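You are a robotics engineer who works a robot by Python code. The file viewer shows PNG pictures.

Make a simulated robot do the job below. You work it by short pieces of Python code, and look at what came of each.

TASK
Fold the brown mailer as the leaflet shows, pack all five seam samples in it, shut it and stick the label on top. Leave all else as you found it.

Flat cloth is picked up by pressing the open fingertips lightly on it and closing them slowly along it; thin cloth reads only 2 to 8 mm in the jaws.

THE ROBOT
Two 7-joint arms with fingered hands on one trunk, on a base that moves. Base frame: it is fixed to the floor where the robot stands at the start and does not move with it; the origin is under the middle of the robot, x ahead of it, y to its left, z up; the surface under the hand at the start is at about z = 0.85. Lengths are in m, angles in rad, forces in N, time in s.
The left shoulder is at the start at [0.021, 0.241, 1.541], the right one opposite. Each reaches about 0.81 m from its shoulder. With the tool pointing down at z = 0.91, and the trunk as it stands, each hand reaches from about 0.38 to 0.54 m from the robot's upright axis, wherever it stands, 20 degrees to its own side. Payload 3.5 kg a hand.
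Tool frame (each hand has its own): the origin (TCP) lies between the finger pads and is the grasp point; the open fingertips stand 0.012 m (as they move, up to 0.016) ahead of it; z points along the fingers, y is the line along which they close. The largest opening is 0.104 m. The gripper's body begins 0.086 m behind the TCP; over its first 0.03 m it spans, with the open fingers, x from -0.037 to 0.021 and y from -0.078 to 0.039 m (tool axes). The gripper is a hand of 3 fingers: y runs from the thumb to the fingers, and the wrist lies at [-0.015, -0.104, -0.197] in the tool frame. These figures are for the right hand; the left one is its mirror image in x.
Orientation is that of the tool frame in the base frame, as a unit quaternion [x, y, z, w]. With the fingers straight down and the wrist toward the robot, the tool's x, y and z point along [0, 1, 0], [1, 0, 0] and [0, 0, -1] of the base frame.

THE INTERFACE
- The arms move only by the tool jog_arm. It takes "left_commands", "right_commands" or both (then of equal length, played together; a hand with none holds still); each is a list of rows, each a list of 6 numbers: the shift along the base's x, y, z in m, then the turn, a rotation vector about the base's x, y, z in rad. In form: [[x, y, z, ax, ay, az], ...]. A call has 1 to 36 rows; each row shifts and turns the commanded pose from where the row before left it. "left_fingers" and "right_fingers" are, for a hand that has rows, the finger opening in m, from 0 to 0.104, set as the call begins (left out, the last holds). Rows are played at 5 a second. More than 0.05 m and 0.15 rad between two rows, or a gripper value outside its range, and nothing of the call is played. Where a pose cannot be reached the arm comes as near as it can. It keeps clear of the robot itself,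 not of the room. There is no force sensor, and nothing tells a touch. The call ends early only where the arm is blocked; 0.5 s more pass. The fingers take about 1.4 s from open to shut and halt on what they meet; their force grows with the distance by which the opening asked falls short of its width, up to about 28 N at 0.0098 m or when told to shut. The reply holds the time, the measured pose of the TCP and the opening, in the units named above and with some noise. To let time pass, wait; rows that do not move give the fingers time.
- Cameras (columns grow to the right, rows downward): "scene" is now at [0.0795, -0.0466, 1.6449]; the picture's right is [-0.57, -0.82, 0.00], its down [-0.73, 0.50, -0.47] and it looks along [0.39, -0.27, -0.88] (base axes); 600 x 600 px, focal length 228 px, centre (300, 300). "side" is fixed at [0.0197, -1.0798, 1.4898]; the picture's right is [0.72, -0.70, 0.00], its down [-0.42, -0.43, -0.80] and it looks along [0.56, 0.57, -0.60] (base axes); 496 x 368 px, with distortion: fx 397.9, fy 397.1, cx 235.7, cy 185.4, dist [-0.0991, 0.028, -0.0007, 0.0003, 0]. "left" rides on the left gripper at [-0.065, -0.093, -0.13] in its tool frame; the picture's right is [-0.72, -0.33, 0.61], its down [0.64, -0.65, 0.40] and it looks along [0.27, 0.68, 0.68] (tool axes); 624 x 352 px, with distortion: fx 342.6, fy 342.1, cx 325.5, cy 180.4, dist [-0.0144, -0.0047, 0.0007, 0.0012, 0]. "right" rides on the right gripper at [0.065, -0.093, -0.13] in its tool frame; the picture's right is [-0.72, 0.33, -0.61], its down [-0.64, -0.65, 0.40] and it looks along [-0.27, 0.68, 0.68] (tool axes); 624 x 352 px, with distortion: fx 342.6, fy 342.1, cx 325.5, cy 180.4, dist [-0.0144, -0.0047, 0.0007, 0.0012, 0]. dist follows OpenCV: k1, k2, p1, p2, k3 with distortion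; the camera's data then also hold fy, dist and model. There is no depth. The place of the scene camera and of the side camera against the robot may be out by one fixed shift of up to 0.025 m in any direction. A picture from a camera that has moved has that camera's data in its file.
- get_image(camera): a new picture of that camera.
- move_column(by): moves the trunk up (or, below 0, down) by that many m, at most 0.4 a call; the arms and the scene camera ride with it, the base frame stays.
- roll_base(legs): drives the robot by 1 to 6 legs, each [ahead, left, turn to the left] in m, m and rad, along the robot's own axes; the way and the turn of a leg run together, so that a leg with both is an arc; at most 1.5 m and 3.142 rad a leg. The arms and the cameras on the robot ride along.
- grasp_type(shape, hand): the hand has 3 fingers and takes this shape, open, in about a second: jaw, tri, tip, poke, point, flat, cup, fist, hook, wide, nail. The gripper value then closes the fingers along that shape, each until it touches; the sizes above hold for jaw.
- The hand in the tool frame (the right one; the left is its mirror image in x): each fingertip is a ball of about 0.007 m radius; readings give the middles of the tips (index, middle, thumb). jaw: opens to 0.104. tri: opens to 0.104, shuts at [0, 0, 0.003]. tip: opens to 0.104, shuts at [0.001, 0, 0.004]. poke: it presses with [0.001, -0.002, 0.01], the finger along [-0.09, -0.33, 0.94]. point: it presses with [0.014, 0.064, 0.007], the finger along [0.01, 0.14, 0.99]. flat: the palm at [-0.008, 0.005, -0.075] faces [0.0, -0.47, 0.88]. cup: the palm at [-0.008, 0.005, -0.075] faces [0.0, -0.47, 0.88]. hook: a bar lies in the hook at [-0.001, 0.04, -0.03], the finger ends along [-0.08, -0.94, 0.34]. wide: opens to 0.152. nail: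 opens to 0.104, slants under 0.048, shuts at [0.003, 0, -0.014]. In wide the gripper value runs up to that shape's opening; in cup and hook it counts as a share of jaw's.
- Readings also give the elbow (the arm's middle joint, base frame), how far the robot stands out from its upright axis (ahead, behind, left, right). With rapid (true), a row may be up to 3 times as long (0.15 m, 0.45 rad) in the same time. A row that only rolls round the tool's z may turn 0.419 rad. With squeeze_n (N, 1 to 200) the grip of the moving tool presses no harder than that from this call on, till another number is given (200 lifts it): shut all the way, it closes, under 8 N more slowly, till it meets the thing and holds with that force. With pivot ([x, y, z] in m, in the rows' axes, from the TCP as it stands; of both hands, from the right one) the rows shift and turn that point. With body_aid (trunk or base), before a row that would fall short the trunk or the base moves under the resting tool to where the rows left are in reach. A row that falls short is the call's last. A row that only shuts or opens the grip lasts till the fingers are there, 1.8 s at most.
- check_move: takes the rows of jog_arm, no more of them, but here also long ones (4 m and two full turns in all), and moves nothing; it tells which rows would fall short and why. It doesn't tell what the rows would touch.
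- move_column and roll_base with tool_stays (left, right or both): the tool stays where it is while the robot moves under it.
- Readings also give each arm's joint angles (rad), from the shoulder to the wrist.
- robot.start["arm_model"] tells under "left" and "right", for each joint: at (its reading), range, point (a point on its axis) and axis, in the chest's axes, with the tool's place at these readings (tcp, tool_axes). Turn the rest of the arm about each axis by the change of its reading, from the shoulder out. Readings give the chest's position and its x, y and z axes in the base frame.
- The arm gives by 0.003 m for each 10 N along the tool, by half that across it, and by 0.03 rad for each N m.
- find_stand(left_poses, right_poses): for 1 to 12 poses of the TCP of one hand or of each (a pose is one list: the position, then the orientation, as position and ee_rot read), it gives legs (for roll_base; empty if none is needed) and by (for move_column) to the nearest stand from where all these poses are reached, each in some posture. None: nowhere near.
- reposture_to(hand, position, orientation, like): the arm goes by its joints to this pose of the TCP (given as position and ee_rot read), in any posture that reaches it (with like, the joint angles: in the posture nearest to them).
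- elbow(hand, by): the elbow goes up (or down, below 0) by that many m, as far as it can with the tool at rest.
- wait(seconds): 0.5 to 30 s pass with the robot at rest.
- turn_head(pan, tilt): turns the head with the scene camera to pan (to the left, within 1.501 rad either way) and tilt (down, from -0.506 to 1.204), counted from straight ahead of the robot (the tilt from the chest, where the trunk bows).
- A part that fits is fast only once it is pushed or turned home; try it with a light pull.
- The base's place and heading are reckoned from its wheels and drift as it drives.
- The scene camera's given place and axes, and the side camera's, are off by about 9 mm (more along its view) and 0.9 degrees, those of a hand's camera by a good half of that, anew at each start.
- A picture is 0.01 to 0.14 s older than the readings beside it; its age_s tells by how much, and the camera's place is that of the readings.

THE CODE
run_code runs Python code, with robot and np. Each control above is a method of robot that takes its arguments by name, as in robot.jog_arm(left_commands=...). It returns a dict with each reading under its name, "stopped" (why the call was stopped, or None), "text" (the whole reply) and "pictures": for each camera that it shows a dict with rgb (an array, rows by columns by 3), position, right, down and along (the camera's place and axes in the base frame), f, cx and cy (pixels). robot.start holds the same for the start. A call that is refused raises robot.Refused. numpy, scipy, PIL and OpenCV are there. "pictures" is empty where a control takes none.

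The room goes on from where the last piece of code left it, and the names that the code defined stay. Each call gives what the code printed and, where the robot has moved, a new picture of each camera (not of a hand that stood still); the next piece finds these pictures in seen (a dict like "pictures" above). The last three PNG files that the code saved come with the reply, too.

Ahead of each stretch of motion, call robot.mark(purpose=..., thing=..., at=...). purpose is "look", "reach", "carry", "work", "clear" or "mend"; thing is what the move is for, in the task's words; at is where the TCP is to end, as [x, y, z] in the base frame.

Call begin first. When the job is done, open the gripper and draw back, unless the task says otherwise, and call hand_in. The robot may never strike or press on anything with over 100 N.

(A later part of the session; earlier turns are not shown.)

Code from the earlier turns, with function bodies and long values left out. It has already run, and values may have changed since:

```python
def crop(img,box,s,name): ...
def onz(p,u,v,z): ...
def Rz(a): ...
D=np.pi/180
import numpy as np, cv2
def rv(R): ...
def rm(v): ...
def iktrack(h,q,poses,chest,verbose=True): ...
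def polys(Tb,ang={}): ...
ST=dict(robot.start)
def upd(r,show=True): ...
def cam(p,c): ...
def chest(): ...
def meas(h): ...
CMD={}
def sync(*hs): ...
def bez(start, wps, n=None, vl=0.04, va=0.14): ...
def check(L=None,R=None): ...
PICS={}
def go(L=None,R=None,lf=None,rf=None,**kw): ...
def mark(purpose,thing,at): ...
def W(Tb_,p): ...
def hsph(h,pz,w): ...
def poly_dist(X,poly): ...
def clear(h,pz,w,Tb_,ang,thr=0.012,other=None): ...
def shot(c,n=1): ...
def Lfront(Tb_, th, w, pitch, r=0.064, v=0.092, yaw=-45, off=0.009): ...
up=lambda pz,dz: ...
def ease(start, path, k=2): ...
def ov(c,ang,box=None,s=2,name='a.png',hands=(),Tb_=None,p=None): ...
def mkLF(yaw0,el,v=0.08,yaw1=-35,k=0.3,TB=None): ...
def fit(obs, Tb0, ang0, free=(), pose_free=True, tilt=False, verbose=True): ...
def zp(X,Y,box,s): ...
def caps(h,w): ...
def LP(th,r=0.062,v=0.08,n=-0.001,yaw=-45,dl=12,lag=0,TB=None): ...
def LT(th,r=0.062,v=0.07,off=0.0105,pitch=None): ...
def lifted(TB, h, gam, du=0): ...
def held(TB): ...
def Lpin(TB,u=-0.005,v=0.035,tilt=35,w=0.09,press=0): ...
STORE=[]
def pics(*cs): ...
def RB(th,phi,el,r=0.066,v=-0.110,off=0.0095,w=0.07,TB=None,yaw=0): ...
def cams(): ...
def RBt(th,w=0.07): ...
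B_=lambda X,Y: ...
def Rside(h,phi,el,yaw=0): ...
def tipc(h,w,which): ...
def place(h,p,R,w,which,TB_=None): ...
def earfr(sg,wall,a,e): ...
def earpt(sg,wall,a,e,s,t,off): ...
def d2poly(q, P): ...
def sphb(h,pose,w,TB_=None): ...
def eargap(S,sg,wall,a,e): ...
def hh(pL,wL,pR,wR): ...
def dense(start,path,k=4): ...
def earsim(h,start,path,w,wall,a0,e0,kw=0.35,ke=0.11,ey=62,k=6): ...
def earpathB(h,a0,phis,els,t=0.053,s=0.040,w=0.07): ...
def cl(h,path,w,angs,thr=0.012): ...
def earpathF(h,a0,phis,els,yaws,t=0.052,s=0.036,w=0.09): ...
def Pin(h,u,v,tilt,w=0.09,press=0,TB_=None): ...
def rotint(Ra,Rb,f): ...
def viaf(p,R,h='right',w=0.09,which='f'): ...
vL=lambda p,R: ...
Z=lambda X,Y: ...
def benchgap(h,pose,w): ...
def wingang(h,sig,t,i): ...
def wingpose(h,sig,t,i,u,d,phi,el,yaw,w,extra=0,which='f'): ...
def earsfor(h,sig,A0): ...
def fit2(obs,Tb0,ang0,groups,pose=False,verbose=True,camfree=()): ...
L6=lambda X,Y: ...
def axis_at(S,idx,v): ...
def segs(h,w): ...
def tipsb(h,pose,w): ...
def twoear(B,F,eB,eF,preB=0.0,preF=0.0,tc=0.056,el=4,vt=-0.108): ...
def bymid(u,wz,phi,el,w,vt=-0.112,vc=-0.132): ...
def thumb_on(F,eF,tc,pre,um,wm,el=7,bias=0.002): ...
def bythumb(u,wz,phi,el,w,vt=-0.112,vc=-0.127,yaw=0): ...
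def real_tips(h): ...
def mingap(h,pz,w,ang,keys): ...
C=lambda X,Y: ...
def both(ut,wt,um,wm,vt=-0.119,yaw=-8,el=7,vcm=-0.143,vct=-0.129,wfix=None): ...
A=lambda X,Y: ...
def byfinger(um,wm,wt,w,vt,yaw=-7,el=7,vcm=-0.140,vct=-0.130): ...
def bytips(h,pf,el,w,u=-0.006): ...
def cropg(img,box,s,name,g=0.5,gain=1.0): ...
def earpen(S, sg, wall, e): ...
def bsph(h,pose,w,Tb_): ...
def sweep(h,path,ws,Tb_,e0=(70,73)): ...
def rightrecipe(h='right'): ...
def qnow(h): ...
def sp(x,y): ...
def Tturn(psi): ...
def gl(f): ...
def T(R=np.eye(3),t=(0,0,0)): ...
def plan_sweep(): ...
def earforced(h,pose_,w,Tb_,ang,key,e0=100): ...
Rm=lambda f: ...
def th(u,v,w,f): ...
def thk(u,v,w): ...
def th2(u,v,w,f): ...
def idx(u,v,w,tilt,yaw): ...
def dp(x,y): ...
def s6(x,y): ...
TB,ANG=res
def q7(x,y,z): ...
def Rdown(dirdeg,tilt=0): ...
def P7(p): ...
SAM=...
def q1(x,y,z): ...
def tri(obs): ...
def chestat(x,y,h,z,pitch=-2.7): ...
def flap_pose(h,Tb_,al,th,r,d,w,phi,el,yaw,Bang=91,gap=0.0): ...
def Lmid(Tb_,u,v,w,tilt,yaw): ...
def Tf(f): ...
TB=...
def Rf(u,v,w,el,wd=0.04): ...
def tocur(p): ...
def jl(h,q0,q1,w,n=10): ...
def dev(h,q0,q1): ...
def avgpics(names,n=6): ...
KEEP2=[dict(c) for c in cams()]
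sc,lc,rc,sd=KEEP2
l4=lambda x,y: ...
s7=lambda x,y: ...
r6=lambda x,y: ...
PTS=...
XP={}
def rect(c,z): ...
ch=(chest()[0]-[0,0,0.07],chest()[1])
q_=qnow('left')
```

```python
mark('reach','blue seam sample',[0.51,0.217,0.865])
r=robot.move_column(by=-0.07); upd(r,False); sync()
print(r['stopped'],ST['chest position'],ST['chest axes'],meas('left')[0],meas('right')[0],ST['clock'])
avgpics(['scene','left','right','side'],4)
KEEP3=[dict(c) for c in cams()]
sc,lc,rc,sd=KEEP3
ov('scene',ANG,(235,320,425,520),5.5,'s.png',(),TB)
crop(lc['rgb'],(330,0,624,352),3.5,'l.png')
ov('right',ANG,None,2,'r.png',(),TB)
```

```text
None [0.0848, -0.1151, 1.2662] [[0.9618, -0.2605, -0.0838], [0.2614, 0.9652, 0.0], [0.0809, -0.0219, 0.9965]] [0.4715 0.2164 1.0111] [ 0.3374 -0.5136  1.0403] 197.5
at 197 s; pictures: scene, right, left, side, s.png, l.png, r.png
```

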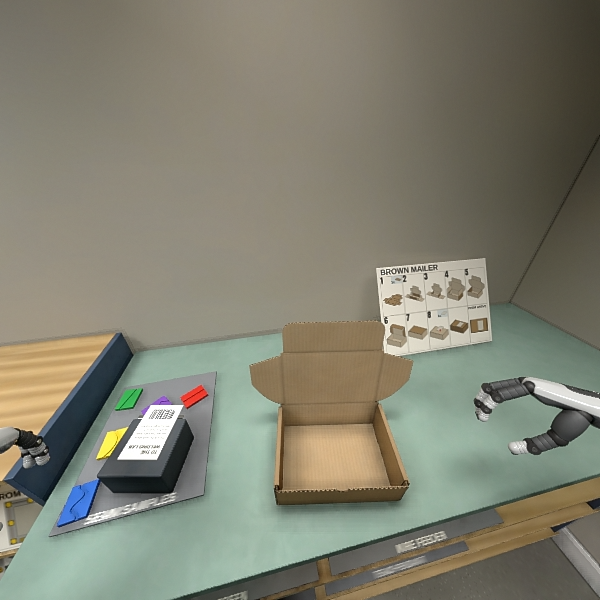

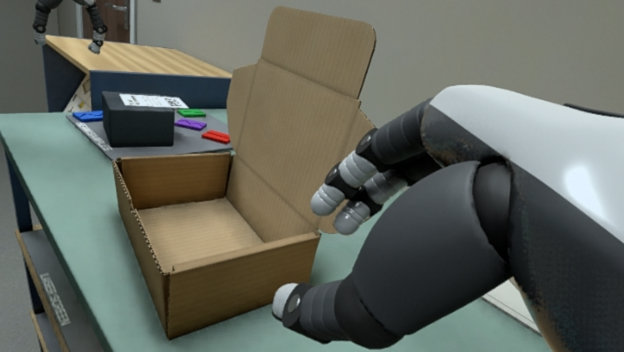

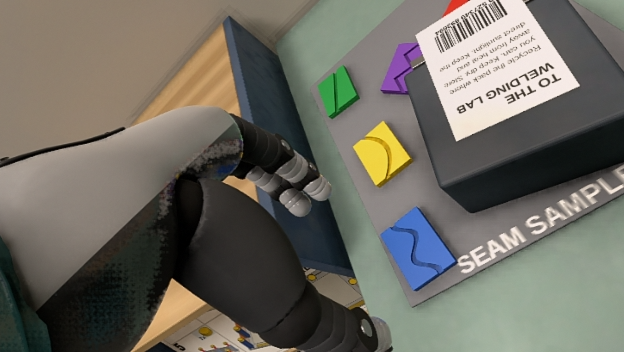

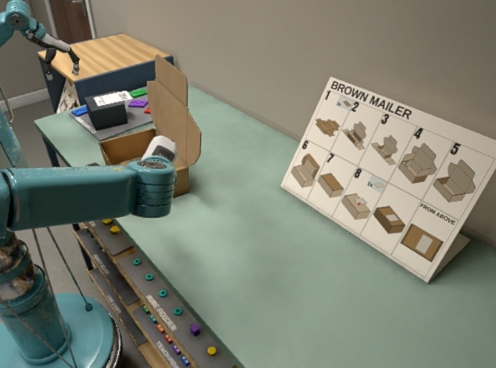

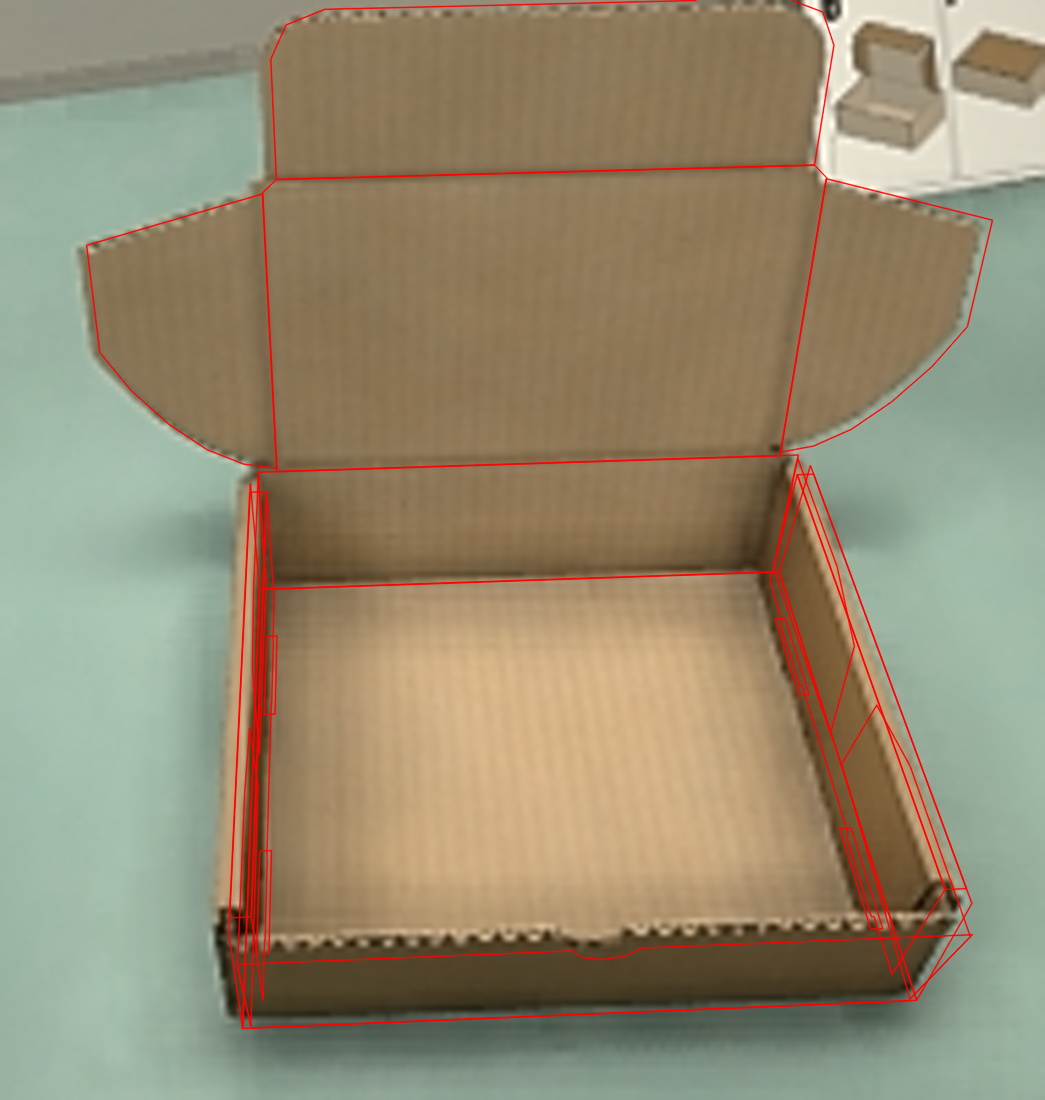

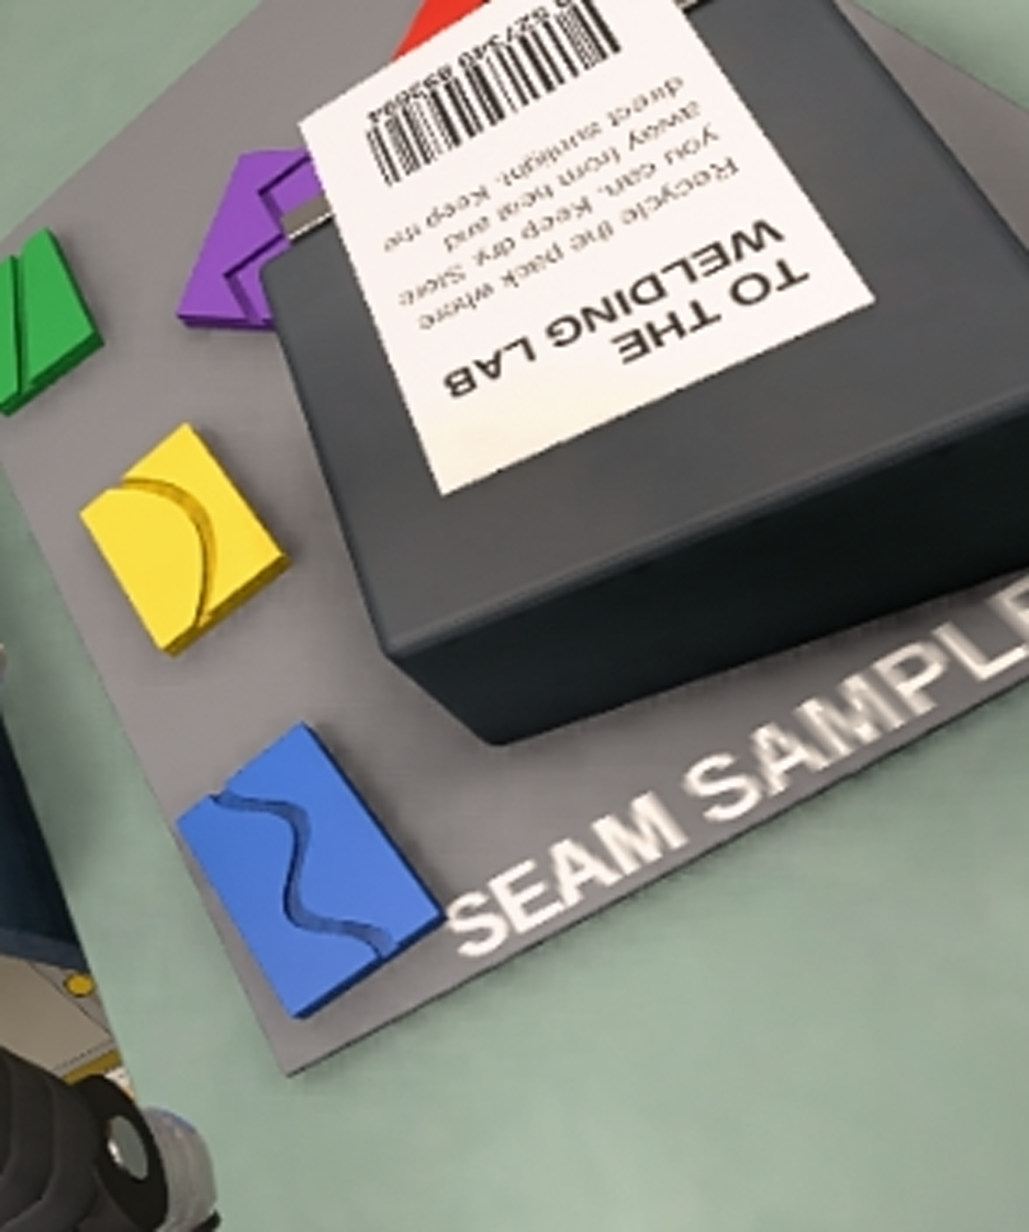

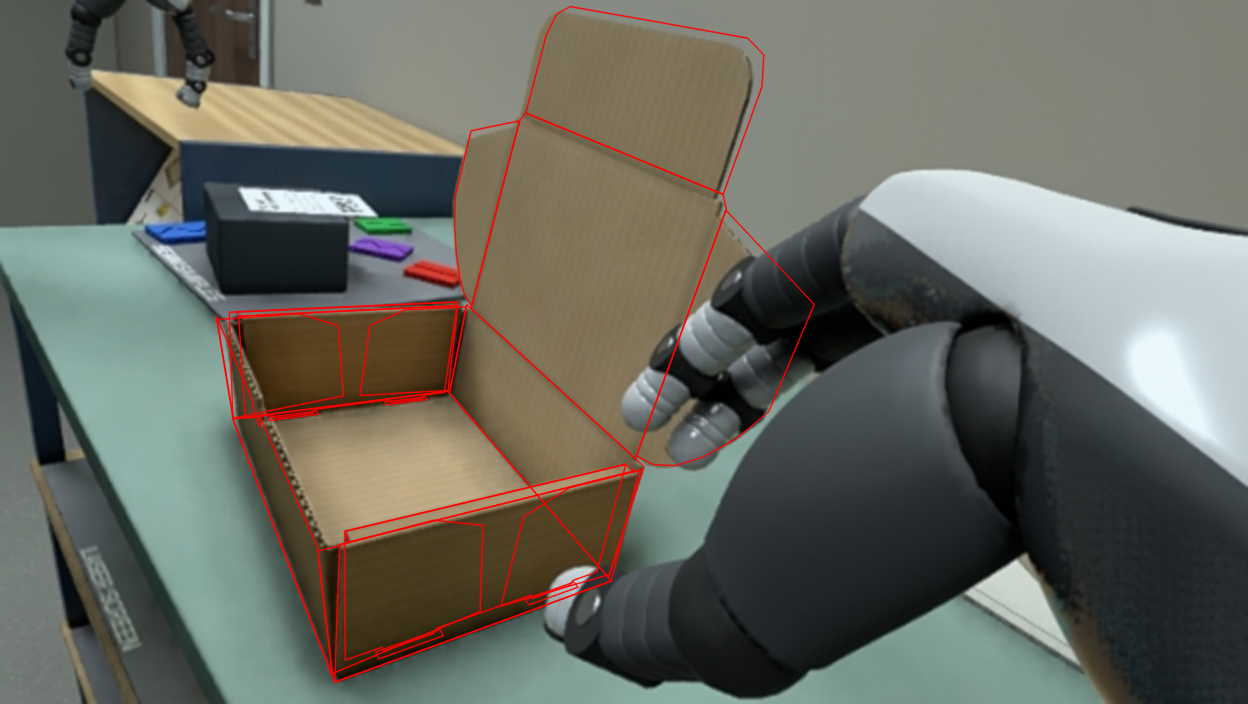

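```python
def s5(x,y): return zp(x,y,(235,320),5.5)
obs=[(sc,s5(78,250),'dL',(0.279,0.1775)),(sc,s5(981,224),'dR',(0.279,-0.1775)),(sc,s5(228,1016),'base',(-0.079,0.122,-0.0025)),(sc,s5(912,990),'base',(-0.079,-0.122,-0.0025)),(sc,s5(222,945),'F',(-0.156,0.1185)),(sc,s5(955,920),'F',(-0.156,-0.1185)),(sc,s5(758,570),'base',(0.0765,-0.111)),(sc,s5(775,450),'lid',(0.156,-0.1085)),
 (rc,Z(336,677),'base',(-0.079,-0.122,-0.0025)),(rc,Z(322,548),'F',(-0.156,-0.1185)),(rc,Z(449,392),'base',(0.0765,0.111)),(rc,Z(471,131),'dL',(0.279,0.1775)),(rc,Z(226,319),'F',(-0.156,0.1185))]
res=fit2(obs,TB,ANG,[['B'],['F'],['lid']],pose=True)
TB,ANG=res
l3=lambda x,y:(lc,zp(x,y,(330,0),3.5))
def plate(c,z=0.862):
    X=rect(c,z); e=(X[0]-X[1]+X[3]-X[2])/2; f=(X[3]-X[0]+X[2]-X[1])/2
    a=np.degrees(np.arctan2(e[1],e[0])); b=np.degrees(np.arctan2(f[1],f[0]))-90
    print(X.mean(0).round(4),'L %.4f W %.4f ang %.1f %.1f'%(np.linalg.norm(e),np.linalg.norm(f),a,b)); return X.mean(0),(a+b)/2
plate([l3(303,721),l3(446,912),l3(299,1012),l3(176,822)]); plate([l3(187,423),l3(288,556),l3(167,646),l3(80,514)])
l4b=lambda x,y:(KEEP2[1],zp(x,y,(330,0),4))
for k,(a,b) in dict(matNL=((443,1238),(287,1076)),blueFR=((452,891),(303,721)),blueNR=((599,1082),(446,912)),labNL=((612,697),(443,495)),labNR=((1025,538),(876,300)),labFL=((452,305),(298,124))).items(): print(k,tri([l4b(*a),l3(*b)]))
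```

```text
pos [ 0.4497 -0.2828  0.8525] yaw -14.4 {"['B']": 86.9, "['F']": 84.3, "['lid']": -3.4} cam [] res [1.5 1.3 0.7 1.4 0.6 1.3 1.  0.6 2.5 3.1 3.1 0.9 3.7]
[0.5085 0.2174] L 0.0611 W 0.0442 ang 4.3 2.5
[0.6158 0.1983] L 0.0620 W 0.0441 ang 2.0 -1.0
matNL (array([0.46838674, 0.24893254, 0.85614704]), [np.float64(0.001023152482959942), np.float64(0.0010231524829599243)])
blueFR (array([0.54353119, 0.19798831, 0.85564976]), [np.float64(0.0005646500229155977), np.float64(0.0005646500229156708)])
blueNR (array([0.48468167, 0.19637693, 0.84324917]), [np.float64(0.0005509737070301408), np.float64(0.0005509737070301452)])
labNL (array([0.53095131, 0.13469654, 0.92483663]), [np.float64(0.0002872863671181775), np.float64(0.00028728636711815384)])
labNR (array([0.50794501, 0.05979864, 0.92651941]), [np.float64(0.00018667385746415038), np.float64(0.00018667385746429455)])
labFL (array([0.65172181, 0.10087229, 0.9179965 ]), [np.float64(0.0007000829483242599), np.float64(0.0007000829483242283)])
at 197 s; pictures: none, as the robot has not moved
```

```python
ZG=0.866
def gp(c,d,z): return (np.array([c[0],c[1],z]),Rdown(d))
c=(0.5088,0.217); d=3
path=bez(CMD['left'],[gp(c,d,0.96),gp(c,d,0.89)],vl=0.04)+[gp(c,d,0.875),gp(c,d,ZG+0.002),gp(c,d,ZG)]
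if check(L=path):
    mark('reach','blue seam sample',path[-1][0])
    go(L=path,lf=0.08)
    pics('left','right')
    crop(PICS['left']['rgb'],(200,100,520,352),3.5,'l.png'); crop(PICS['right']['rgb'],(30,60,230,170),6,'r.png')
```

```text
check(7 rows/1): every row is in reach
 l P [0.5086 0.2158 0.8689] err mm [-0.2 -1.2  2.9] rot [ 0.01  -0.015  0.001] w 0.0795 q [-0.37  0.61  0.31  2.14  0.4  -1.15  0.45] 
    tips [[-0.0054, 0.0467, 0.004], [0.0114, 0.0459, 0.0033], [0.0, -0.0476, 0.0034]]
 t 199.3 chest z 1.266 stopped None {"left joints allow a turn about the tool's z of": [3.84, -4.014]}
at 199 s; pictures: scene, left, side, l.png, r.png
```

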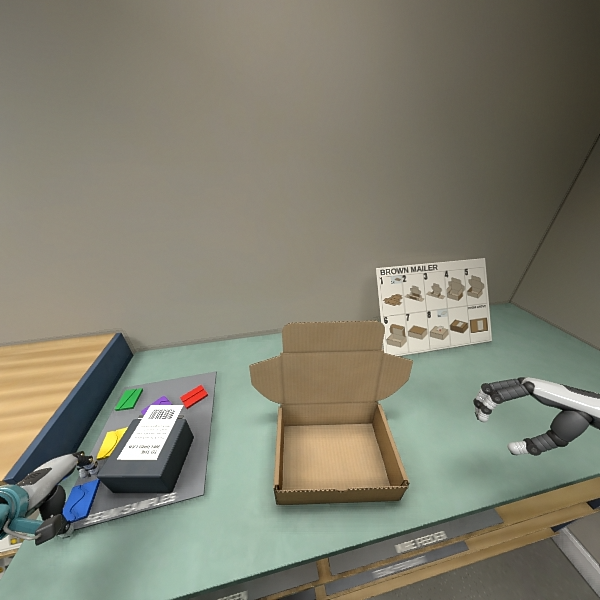

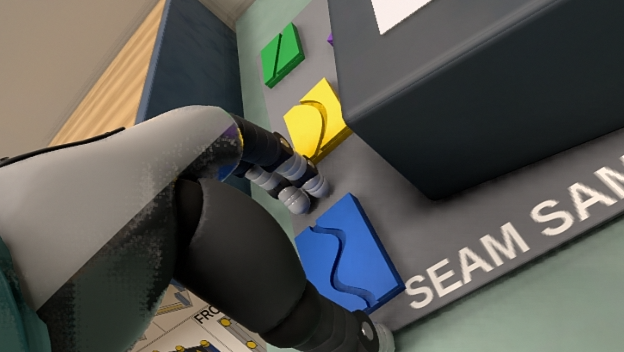

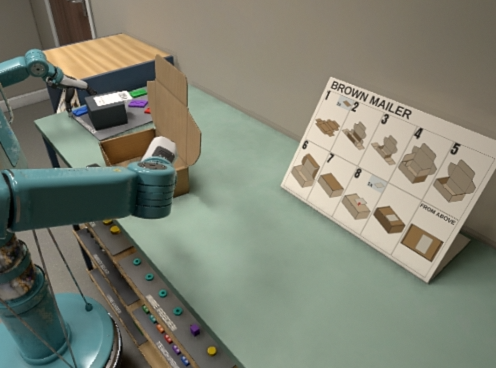

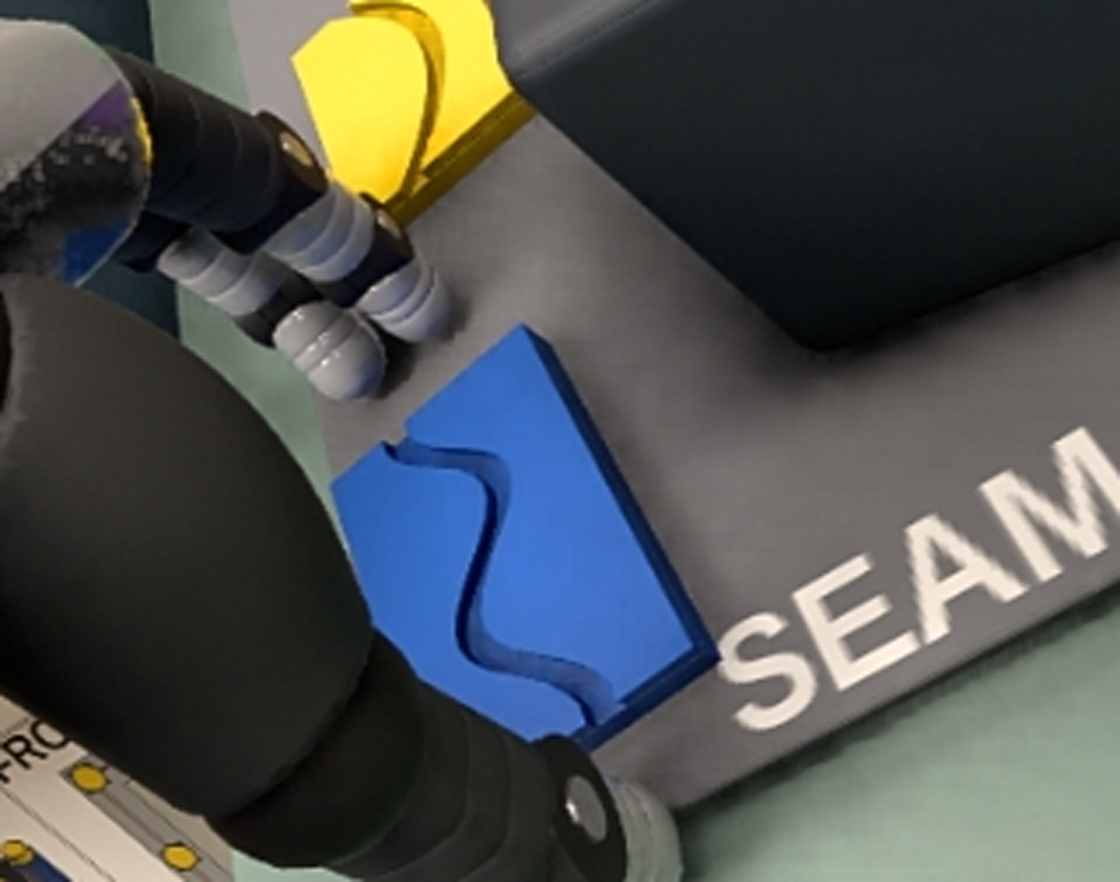

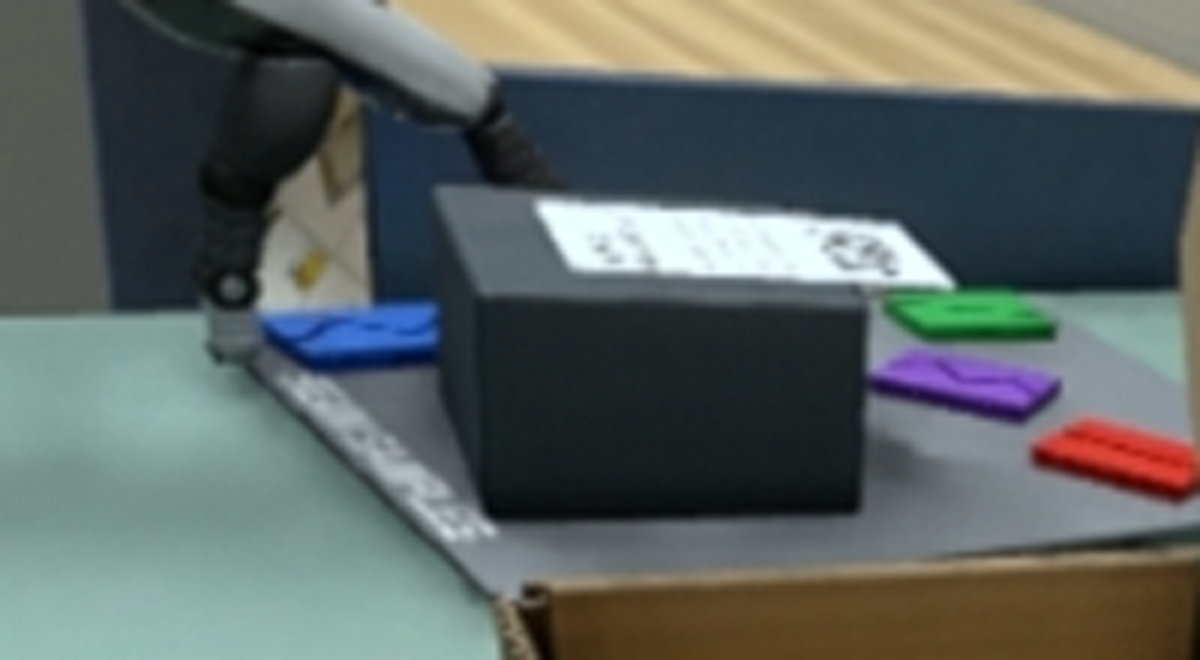

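```python
lc=cams()[1]
ZS=0.8655; ZG=0.8703
X=rect([(lc,zp(x,y,(200,100),3.5)) for x,y in [(524,323),(697,645),(330,490)]],ZS)
cc=(X[1]+X[2])/2; print(X.round(4),cc.round(4),np.linalg.norm(X[0]-X[1]),np.linalg.norm(X[0]-X[2]),np.degrees(np.arctan2(*(X[0]-X[1])[::-1])))
if np.linalg.norm(cc-np.array(c))<0.006:
    g=gp((cc[0],cc[1]+0.0),d,ZG)
    go(L=[g])
    go(L=[g],lf=0.0,squeeze_n=10)
    print(ST['left_width'])
```

```text
[[0.5376 0.1956]
 [0.4777 0.1925]
 [0.5354 0.2404]] [0.5065 0.2165] 0.06004550185220165 0.04483377139005837 2.914174472329746
 l P [0.5051 0.2153 0.8697] err mm [-1.4 -1.2 -0.6] rot [ 0.012 -0.008  0.001] w 0.0808 q [-0.38  0.61  0.32  2.16  0.41 -1.17  0.45] 
    tips [[-0.0054, 0.0467, 0.004], [0.0109, 0.049, 0.0036], [0.0, -0.0476, 0.0034]]
 t 200.0 chest z 1.2658 stopped None {"left joints allow a turn about the tool's z of": [3.84, -4.014]}
 l P [0.5052 0.2153 0.8696] err mm [-1.3 -1.2 -0.7] rot [ 0.002 -0.007  0.001] w 0.0606 q [-0.38  0.61  0.32  2.15  0.42 -1.17  0.45] 
    tips [[-0.0063, 0.0336, 0.0043], [0.0114, 0.0369, 0.0037], [0.0, -0.0385, 0.0032]]
 t 201.3 chest z 1.266 stopped None {"left joints allow a turn about the tool's z of": [3.84, -4.014]}
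0.0606
at 201 s; pictures: scene, left, side
```

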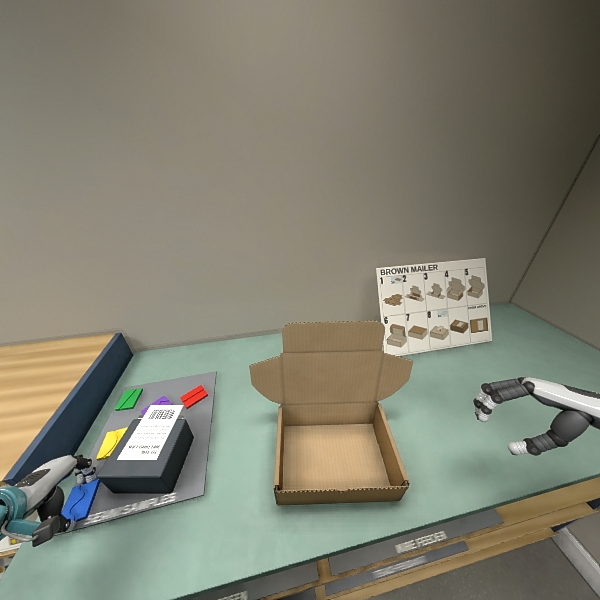

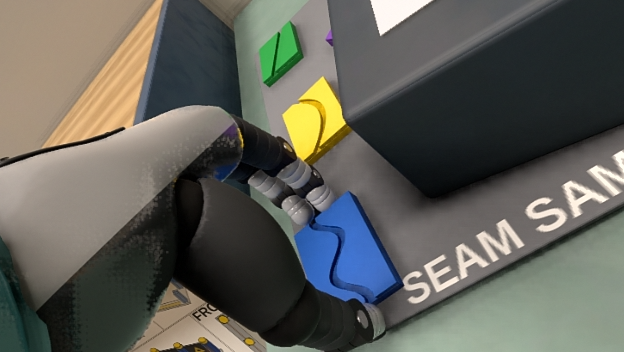

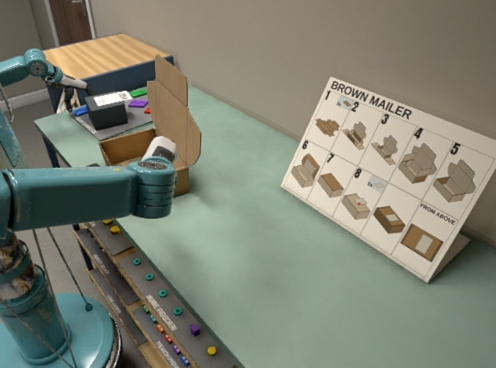

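```python
DC=np.array([0.547,0.0915]); DA=-16*D
def boxdist(S,c,ang,half,z0,z1):
    q=(S[:,:2]-c)@Rz(ang)[:2,:2]; dxy=np.maximum(np.abs(q)-half,0); dz=np.maximum(0,np.maximum(z0-S[:,2],S[:,2]-z1))
    return (np.sqrt((dxy**2).sum(1)+dz**2)-S[:,3]).min()
def envgap(h,p,w,plate_=False):
    S=hsph(h,p,w)
    if plate_:
        E=np.array([[x,y,0.0085] for x in(-0.02,0,0.02) for y in(-0.027,0,0.027)])@p[1].T+p[0]; S=np.vstack([S,np.c_[E,np.full(9,0.005)]])
    g=dict(disp=boxdist(S,DC,DA,np.array([0.056,0.06]),0.85,0.932),lab=boxdist(S,np.array([0.576,0.082]),DA,np.array([0.06,0.04]),0.925,0.934))
    for k,pl in polys(TB,ANG).items():
        if k in('F','B','lid','tuck','dL','dR','sL','iL','sR','iR','tL'): g[k]=(poly_dist(S[:,:3],pl)-S[:,3]).min()
    k=min(g,key=g.get); return k,int(g[k]*1000)
def spline(start,wps,vl=0.047,va=0.14,ramp=(0.5,0.45)):
    # smooth curve through the way poses, slow at both ends
    from scipy.interpolate import PchipInterpolator as PI, CubicSpline
    pts=[start]+list(wps); P=np.array([p[0] for p in pts]); Rv=np.array([rv(p[1]@start[1].T) for p in pts])
    s=np.r_[0,np.cumsum(np.maximum(np.linalg.norm(np.diff(P,axis=0),axis=1),np.linalg.norm(np.diff(Rv,axis=0),axis=1)*0.15))]
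    t=np.linspace(0,s[-1],400); Pd=PI(s,P)(t); Rd=PI(s,Rv)(t)
    c=np.r_[0,np.cumsum(np.maximum(np.linalg.norm(np.diff(Pd,axis=0),axis=1)/vl,np.linalg.norm(np.diff(Rd,axis=0),axis=1)/va))]
    n=int(np.ceil(c[-1]+(1-ramp[0])+(1-ramp[1])+0.25*(2-ramp[0]-ramp[1]))); st=np.ones(n); st[0]=ramp[0]; st[-1]=ramp[1]
    if n>3: st[1]=min(1,0.5+0.5*ramp[0]+0.1); st[-2]=min(1,0.5+0.5*ramp[1]+0.05)
    cs=np.cumsum(st)/st.sum()*c[-1]
    return [(np.array([np.interp(x,c,Pd[:,j]) for j in range(3)]),rm(np.array([np.interp(x,c,Rd[:,j]) for j in range(3)]))@start[1]) for x in cs]
BD=np.degrees(np.arctan2(TB[1,0],TB[0,0]))
def tobox(c,d,via,u,v,zrel,dd=0):
    e=W(TB,[u,v,0])[:2]; e2=W(TB,[u,v+0.012,0])[:2]; e3=W(TB,[u,v+0.075,0])[:2]
    wp=[gp(c,d,0.90)]+via+[gp(e3,BD+dd,0.968),gp(e2,BD+dd,0.935),gp(e,BD+dd,0.89),gp(e,BD+dd,zrel+0.003)]
    return spline(CMD['left'],wp)+[gp(e,BD+dd,zrel)]
c=CMD['left'][0][:2]
path=tobox(c,d,[gp((0.503,0.205),2,0.945),gp((0.497,0.14),-1,0.968),gp((0.485,0.0),-7,0.972)],-0.003,-0.055,0.8675)
print(len(path),[envgap('left',p,0.06,True) for p in path])
print(check(L=path))
```

```text
18 [('disp', 26), ('disp', 22), ('disp', 13), ('lab', 20), ('lab', 22), ('lab', 24), ('disp', 30), ('disp', 62), ('dL', 59), ('sL', 29), ('tL', 25), ('iL', 32), ('lid', 30), ('lid', 27), ('lid', 24), ('B', 21), ('B', 20), ('B', 20)]
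check(18 rows/1): every row is in reach
True
at 201 s; pictures: scene, side
```

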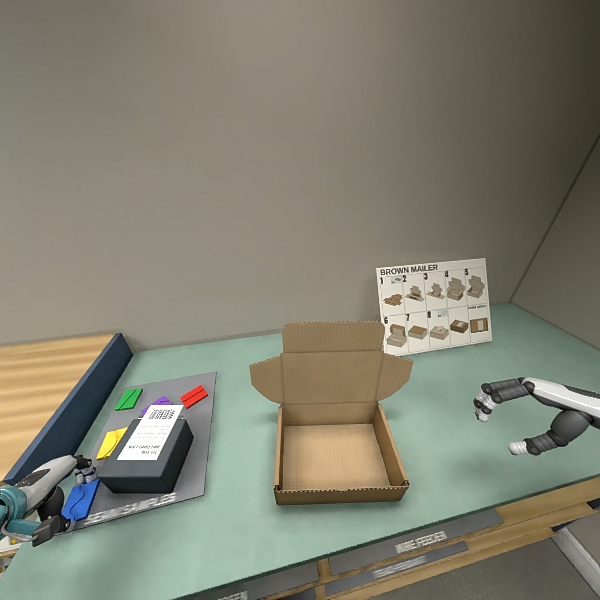

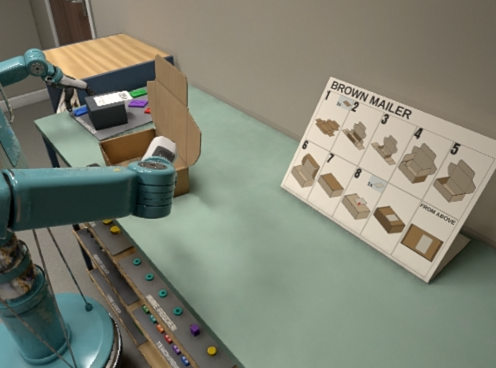

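```python
path=tobox(c,d,[gp((0.503,0.211),2,0.95),gp((0.497,0.15),-1,0.972),gp((0.485,0.0),-7,0.972)],-0.003,-0.055,0.8675)
print(len(path),min(g[1] for g in [envgap('left',p,0.06,True) for p in path]))
if check(L=path):
    mark('carry','blue seam sample',path[-1][0])
    go(L=path[:2])
    pics('left'); crop(PICS['left']['rgb'],(200,100,520,352),2,'a.png')
    if ST['left_width']>0.055:
        go(L=path[2:])
        pics('left','right','scene'); crop(PICS['left']['rgb'],(200,100,520,352),3,'l.png'); crop(PICS['right']['rgb'],(90,100,330,300),4,'r.png')
```

```text
18 20
check(18 rows/1): every row is in reach
 l P [0.5052 0.2122 0.9288] err mm [ 0.2 -2.4 -2.3] rot [0.003 0.    0.007] w 0.0549 q [-0.35  0.69  0.41  2.29  0.52 -1.36  0.49] 
    tips [[-0.0054, 0.0316, 0.0042], [0.0097, 0.0326, 0.0042], [0.0003, -0.0381, 0.0031]]
 t 202.2 chest z 1.266 stopped None {"left joints allow a turn about the tool's z of": [3.84, -4.189]}
at 202 s; pictures: scene, left, side, a.png
```

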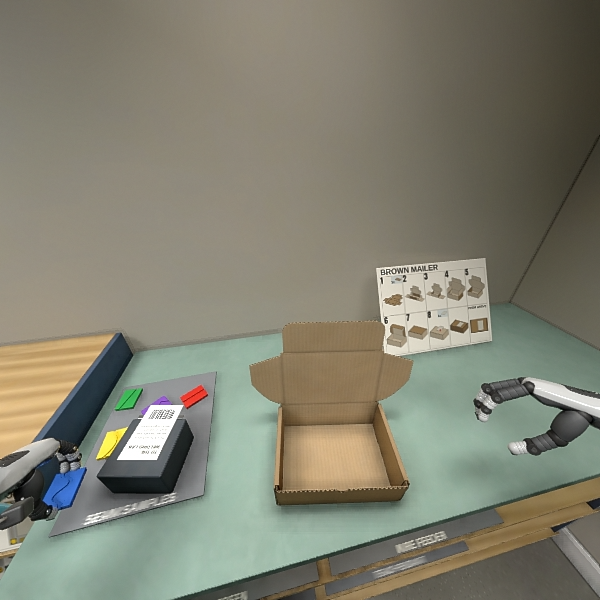

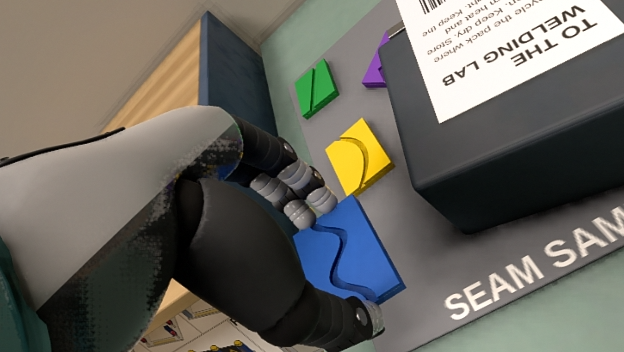

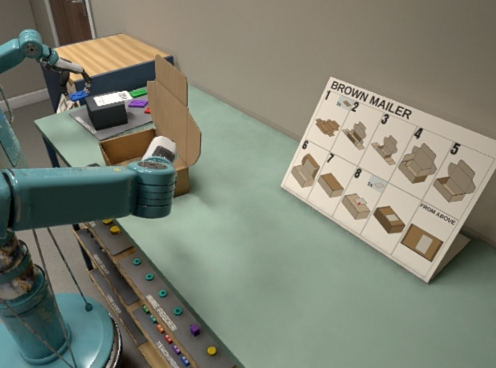

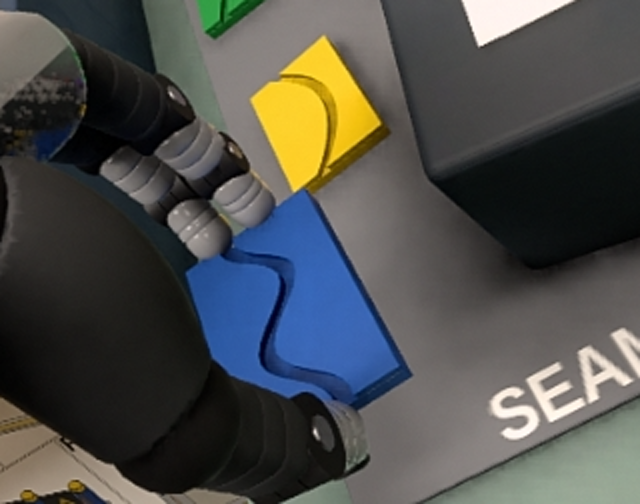

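```python
KEEP4=dict(cams()[1])
go(L=path[2:])
pics('left','right','scene'); crop(PICS['left']['rgb'],(200,100,520,352),3,'l.png'); crop(PICS['right']['rgb'],(90,100,330,300),4,'r.png')
```

```text
l P [ 0.4317 -0.3344  0.8653] err mm [-1.4  0.9 -2.2] rot [0.003 0.002 0.004] w 0.0000 q [ 0.91 -0.15 -1.46  1.38  0.17 -1.56  1.46] 
    tips [[-0.0053, 0.0034, 0.0043], [0.0111, 0.0011, 0.0039], [0.0003, -0.007, 0.0031]]
 t 205.9 chest z 1.2662 stopped None {"left joints allow a turn about the tool's z of": [2.269, -0.349]}
at 206 s; pictures: scene, left, side, l.png, r.png
```

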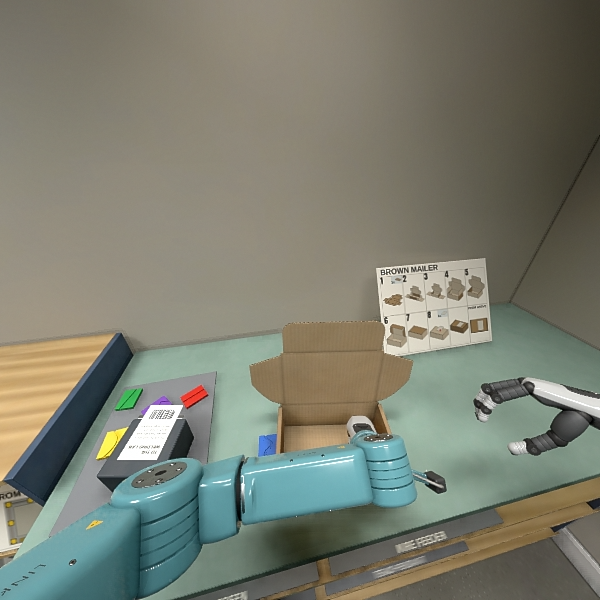

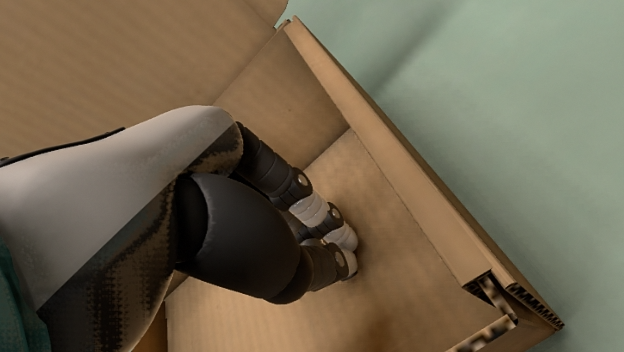

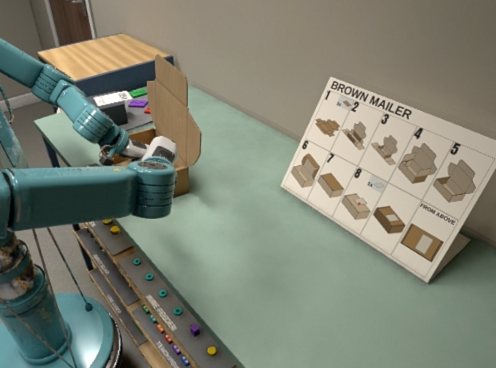

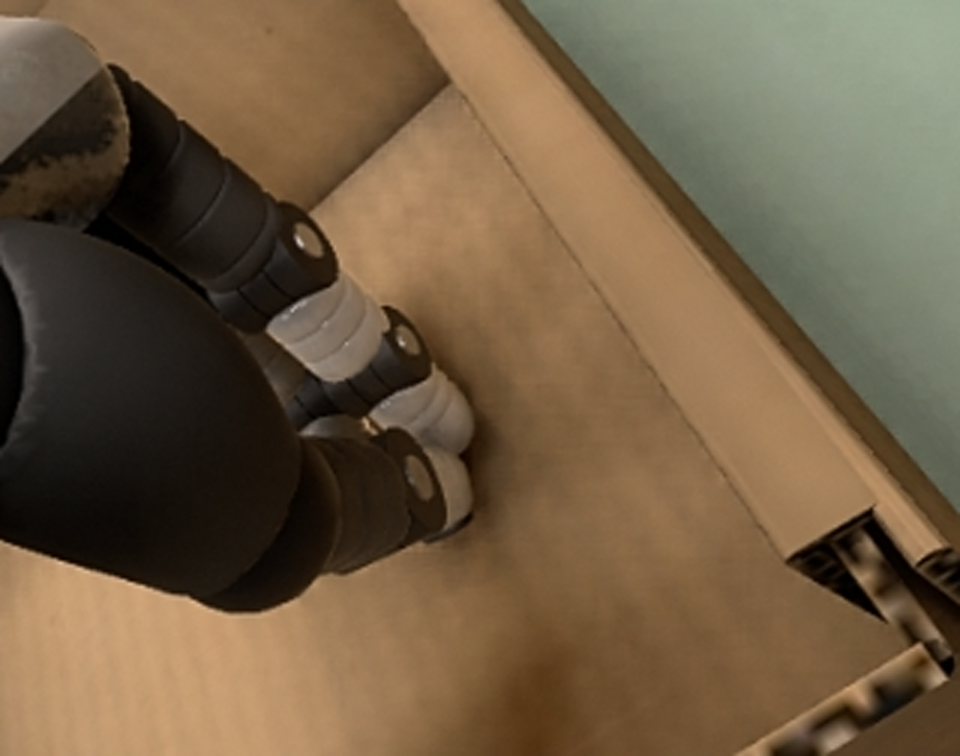

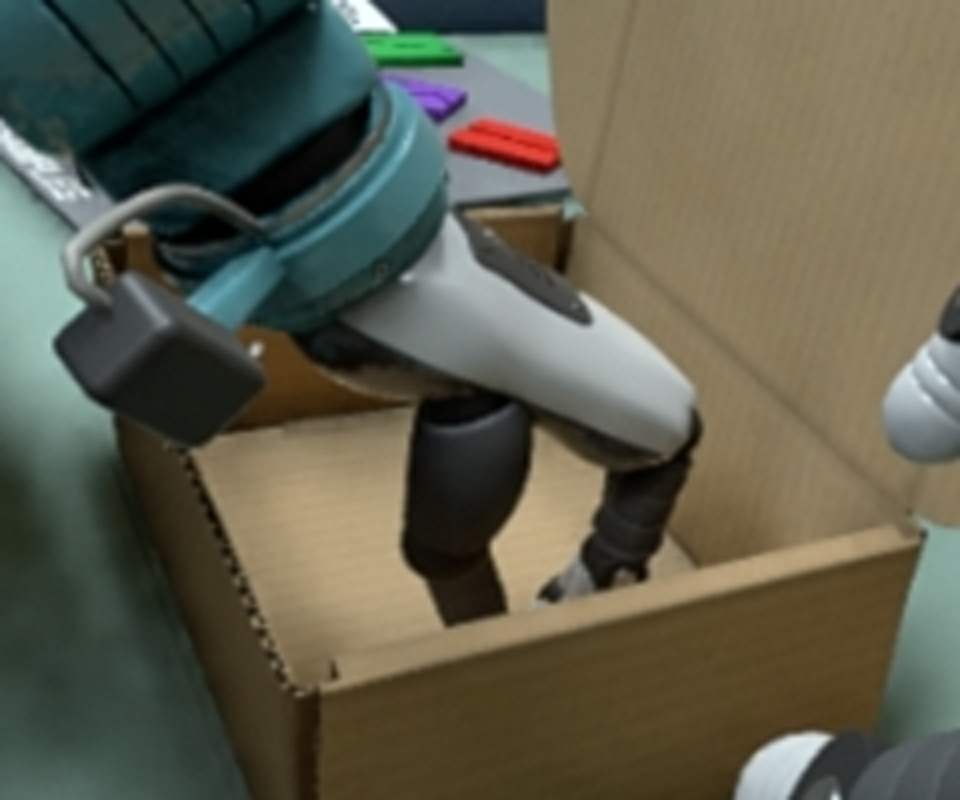

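```python
import json,glob
fl=sorted(glob.glob('pics/*_left.png')); print(fl[-12:])
print([ (i,s[0] if not isinstance(s[0],dict) else '', type(s[1]), len(s)) for i,s in list(enumerate(STORE))[-14:]])
print(STORE[-1][:2] if not isinstance(STORE[-1][1],dict) else (STORE[-1][0],list(STORE[-1][1].keys())))
```

```text
['pics/698_left.png', 'pics/702_left.png', 'pics/706_left.png', 'pics/709_left.png', 'pics/712_left.png', 'pics/714_left.png', 'pics/717_left.png', 'pics/719_left.png', 'pics/722_left.png', 'pics/723_left.png', 'pics/725_left.png', 'pics/728_left.png']
[(309, 'scene', <class 'float'>, 3), (310, 'left', <class 'float'>, 3), (311, 'right', <class 'float'>, 3), (312, 'side', <class 'float'>, 3), (313, 'scene', <class 'float'>, 3), (314, 'left', <class 'float'>, 3), (315, 'right', <class 'float'>, 3), (316, 'side', <class 'float'>, 3), (317, 'left', <class 'float'>, 3), (318, 'right', <class 'float'>, 3), (319, 'left', <class 'float'>, 3), (320, 'left', <class 'float'>, 3), (321, 'right', <class 'float'>, 3), (322, 'scene', <class 'float'>, 3)]
('scene', 205.9)
at 206 s; pictures: none, as the robot has not moved
```

```python
pA=cam(STORE[317][2],'left'); pB=KEEP4; pF=KEEP3[1]
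print(STORE[317][1],STORE[319][1],pA['position'],pB['position'],pF['position'])
crop(pA['rgb'],(270,160,420,330),7,'a.png'); crop(pB['rgb'],(270,160,420,330),7,'b.png'); crop(pF['rgb'],(365,195,475,305),9,'c.png')
```

```text
199.3 202.2 [0.41487547 0.14198155 1.00236234] [0.41268945 0.14013875 1.06503349] [0.39279871 0.13946423 1.15151294]
at 206 s; pictures: a.png, b.png, c.png
```

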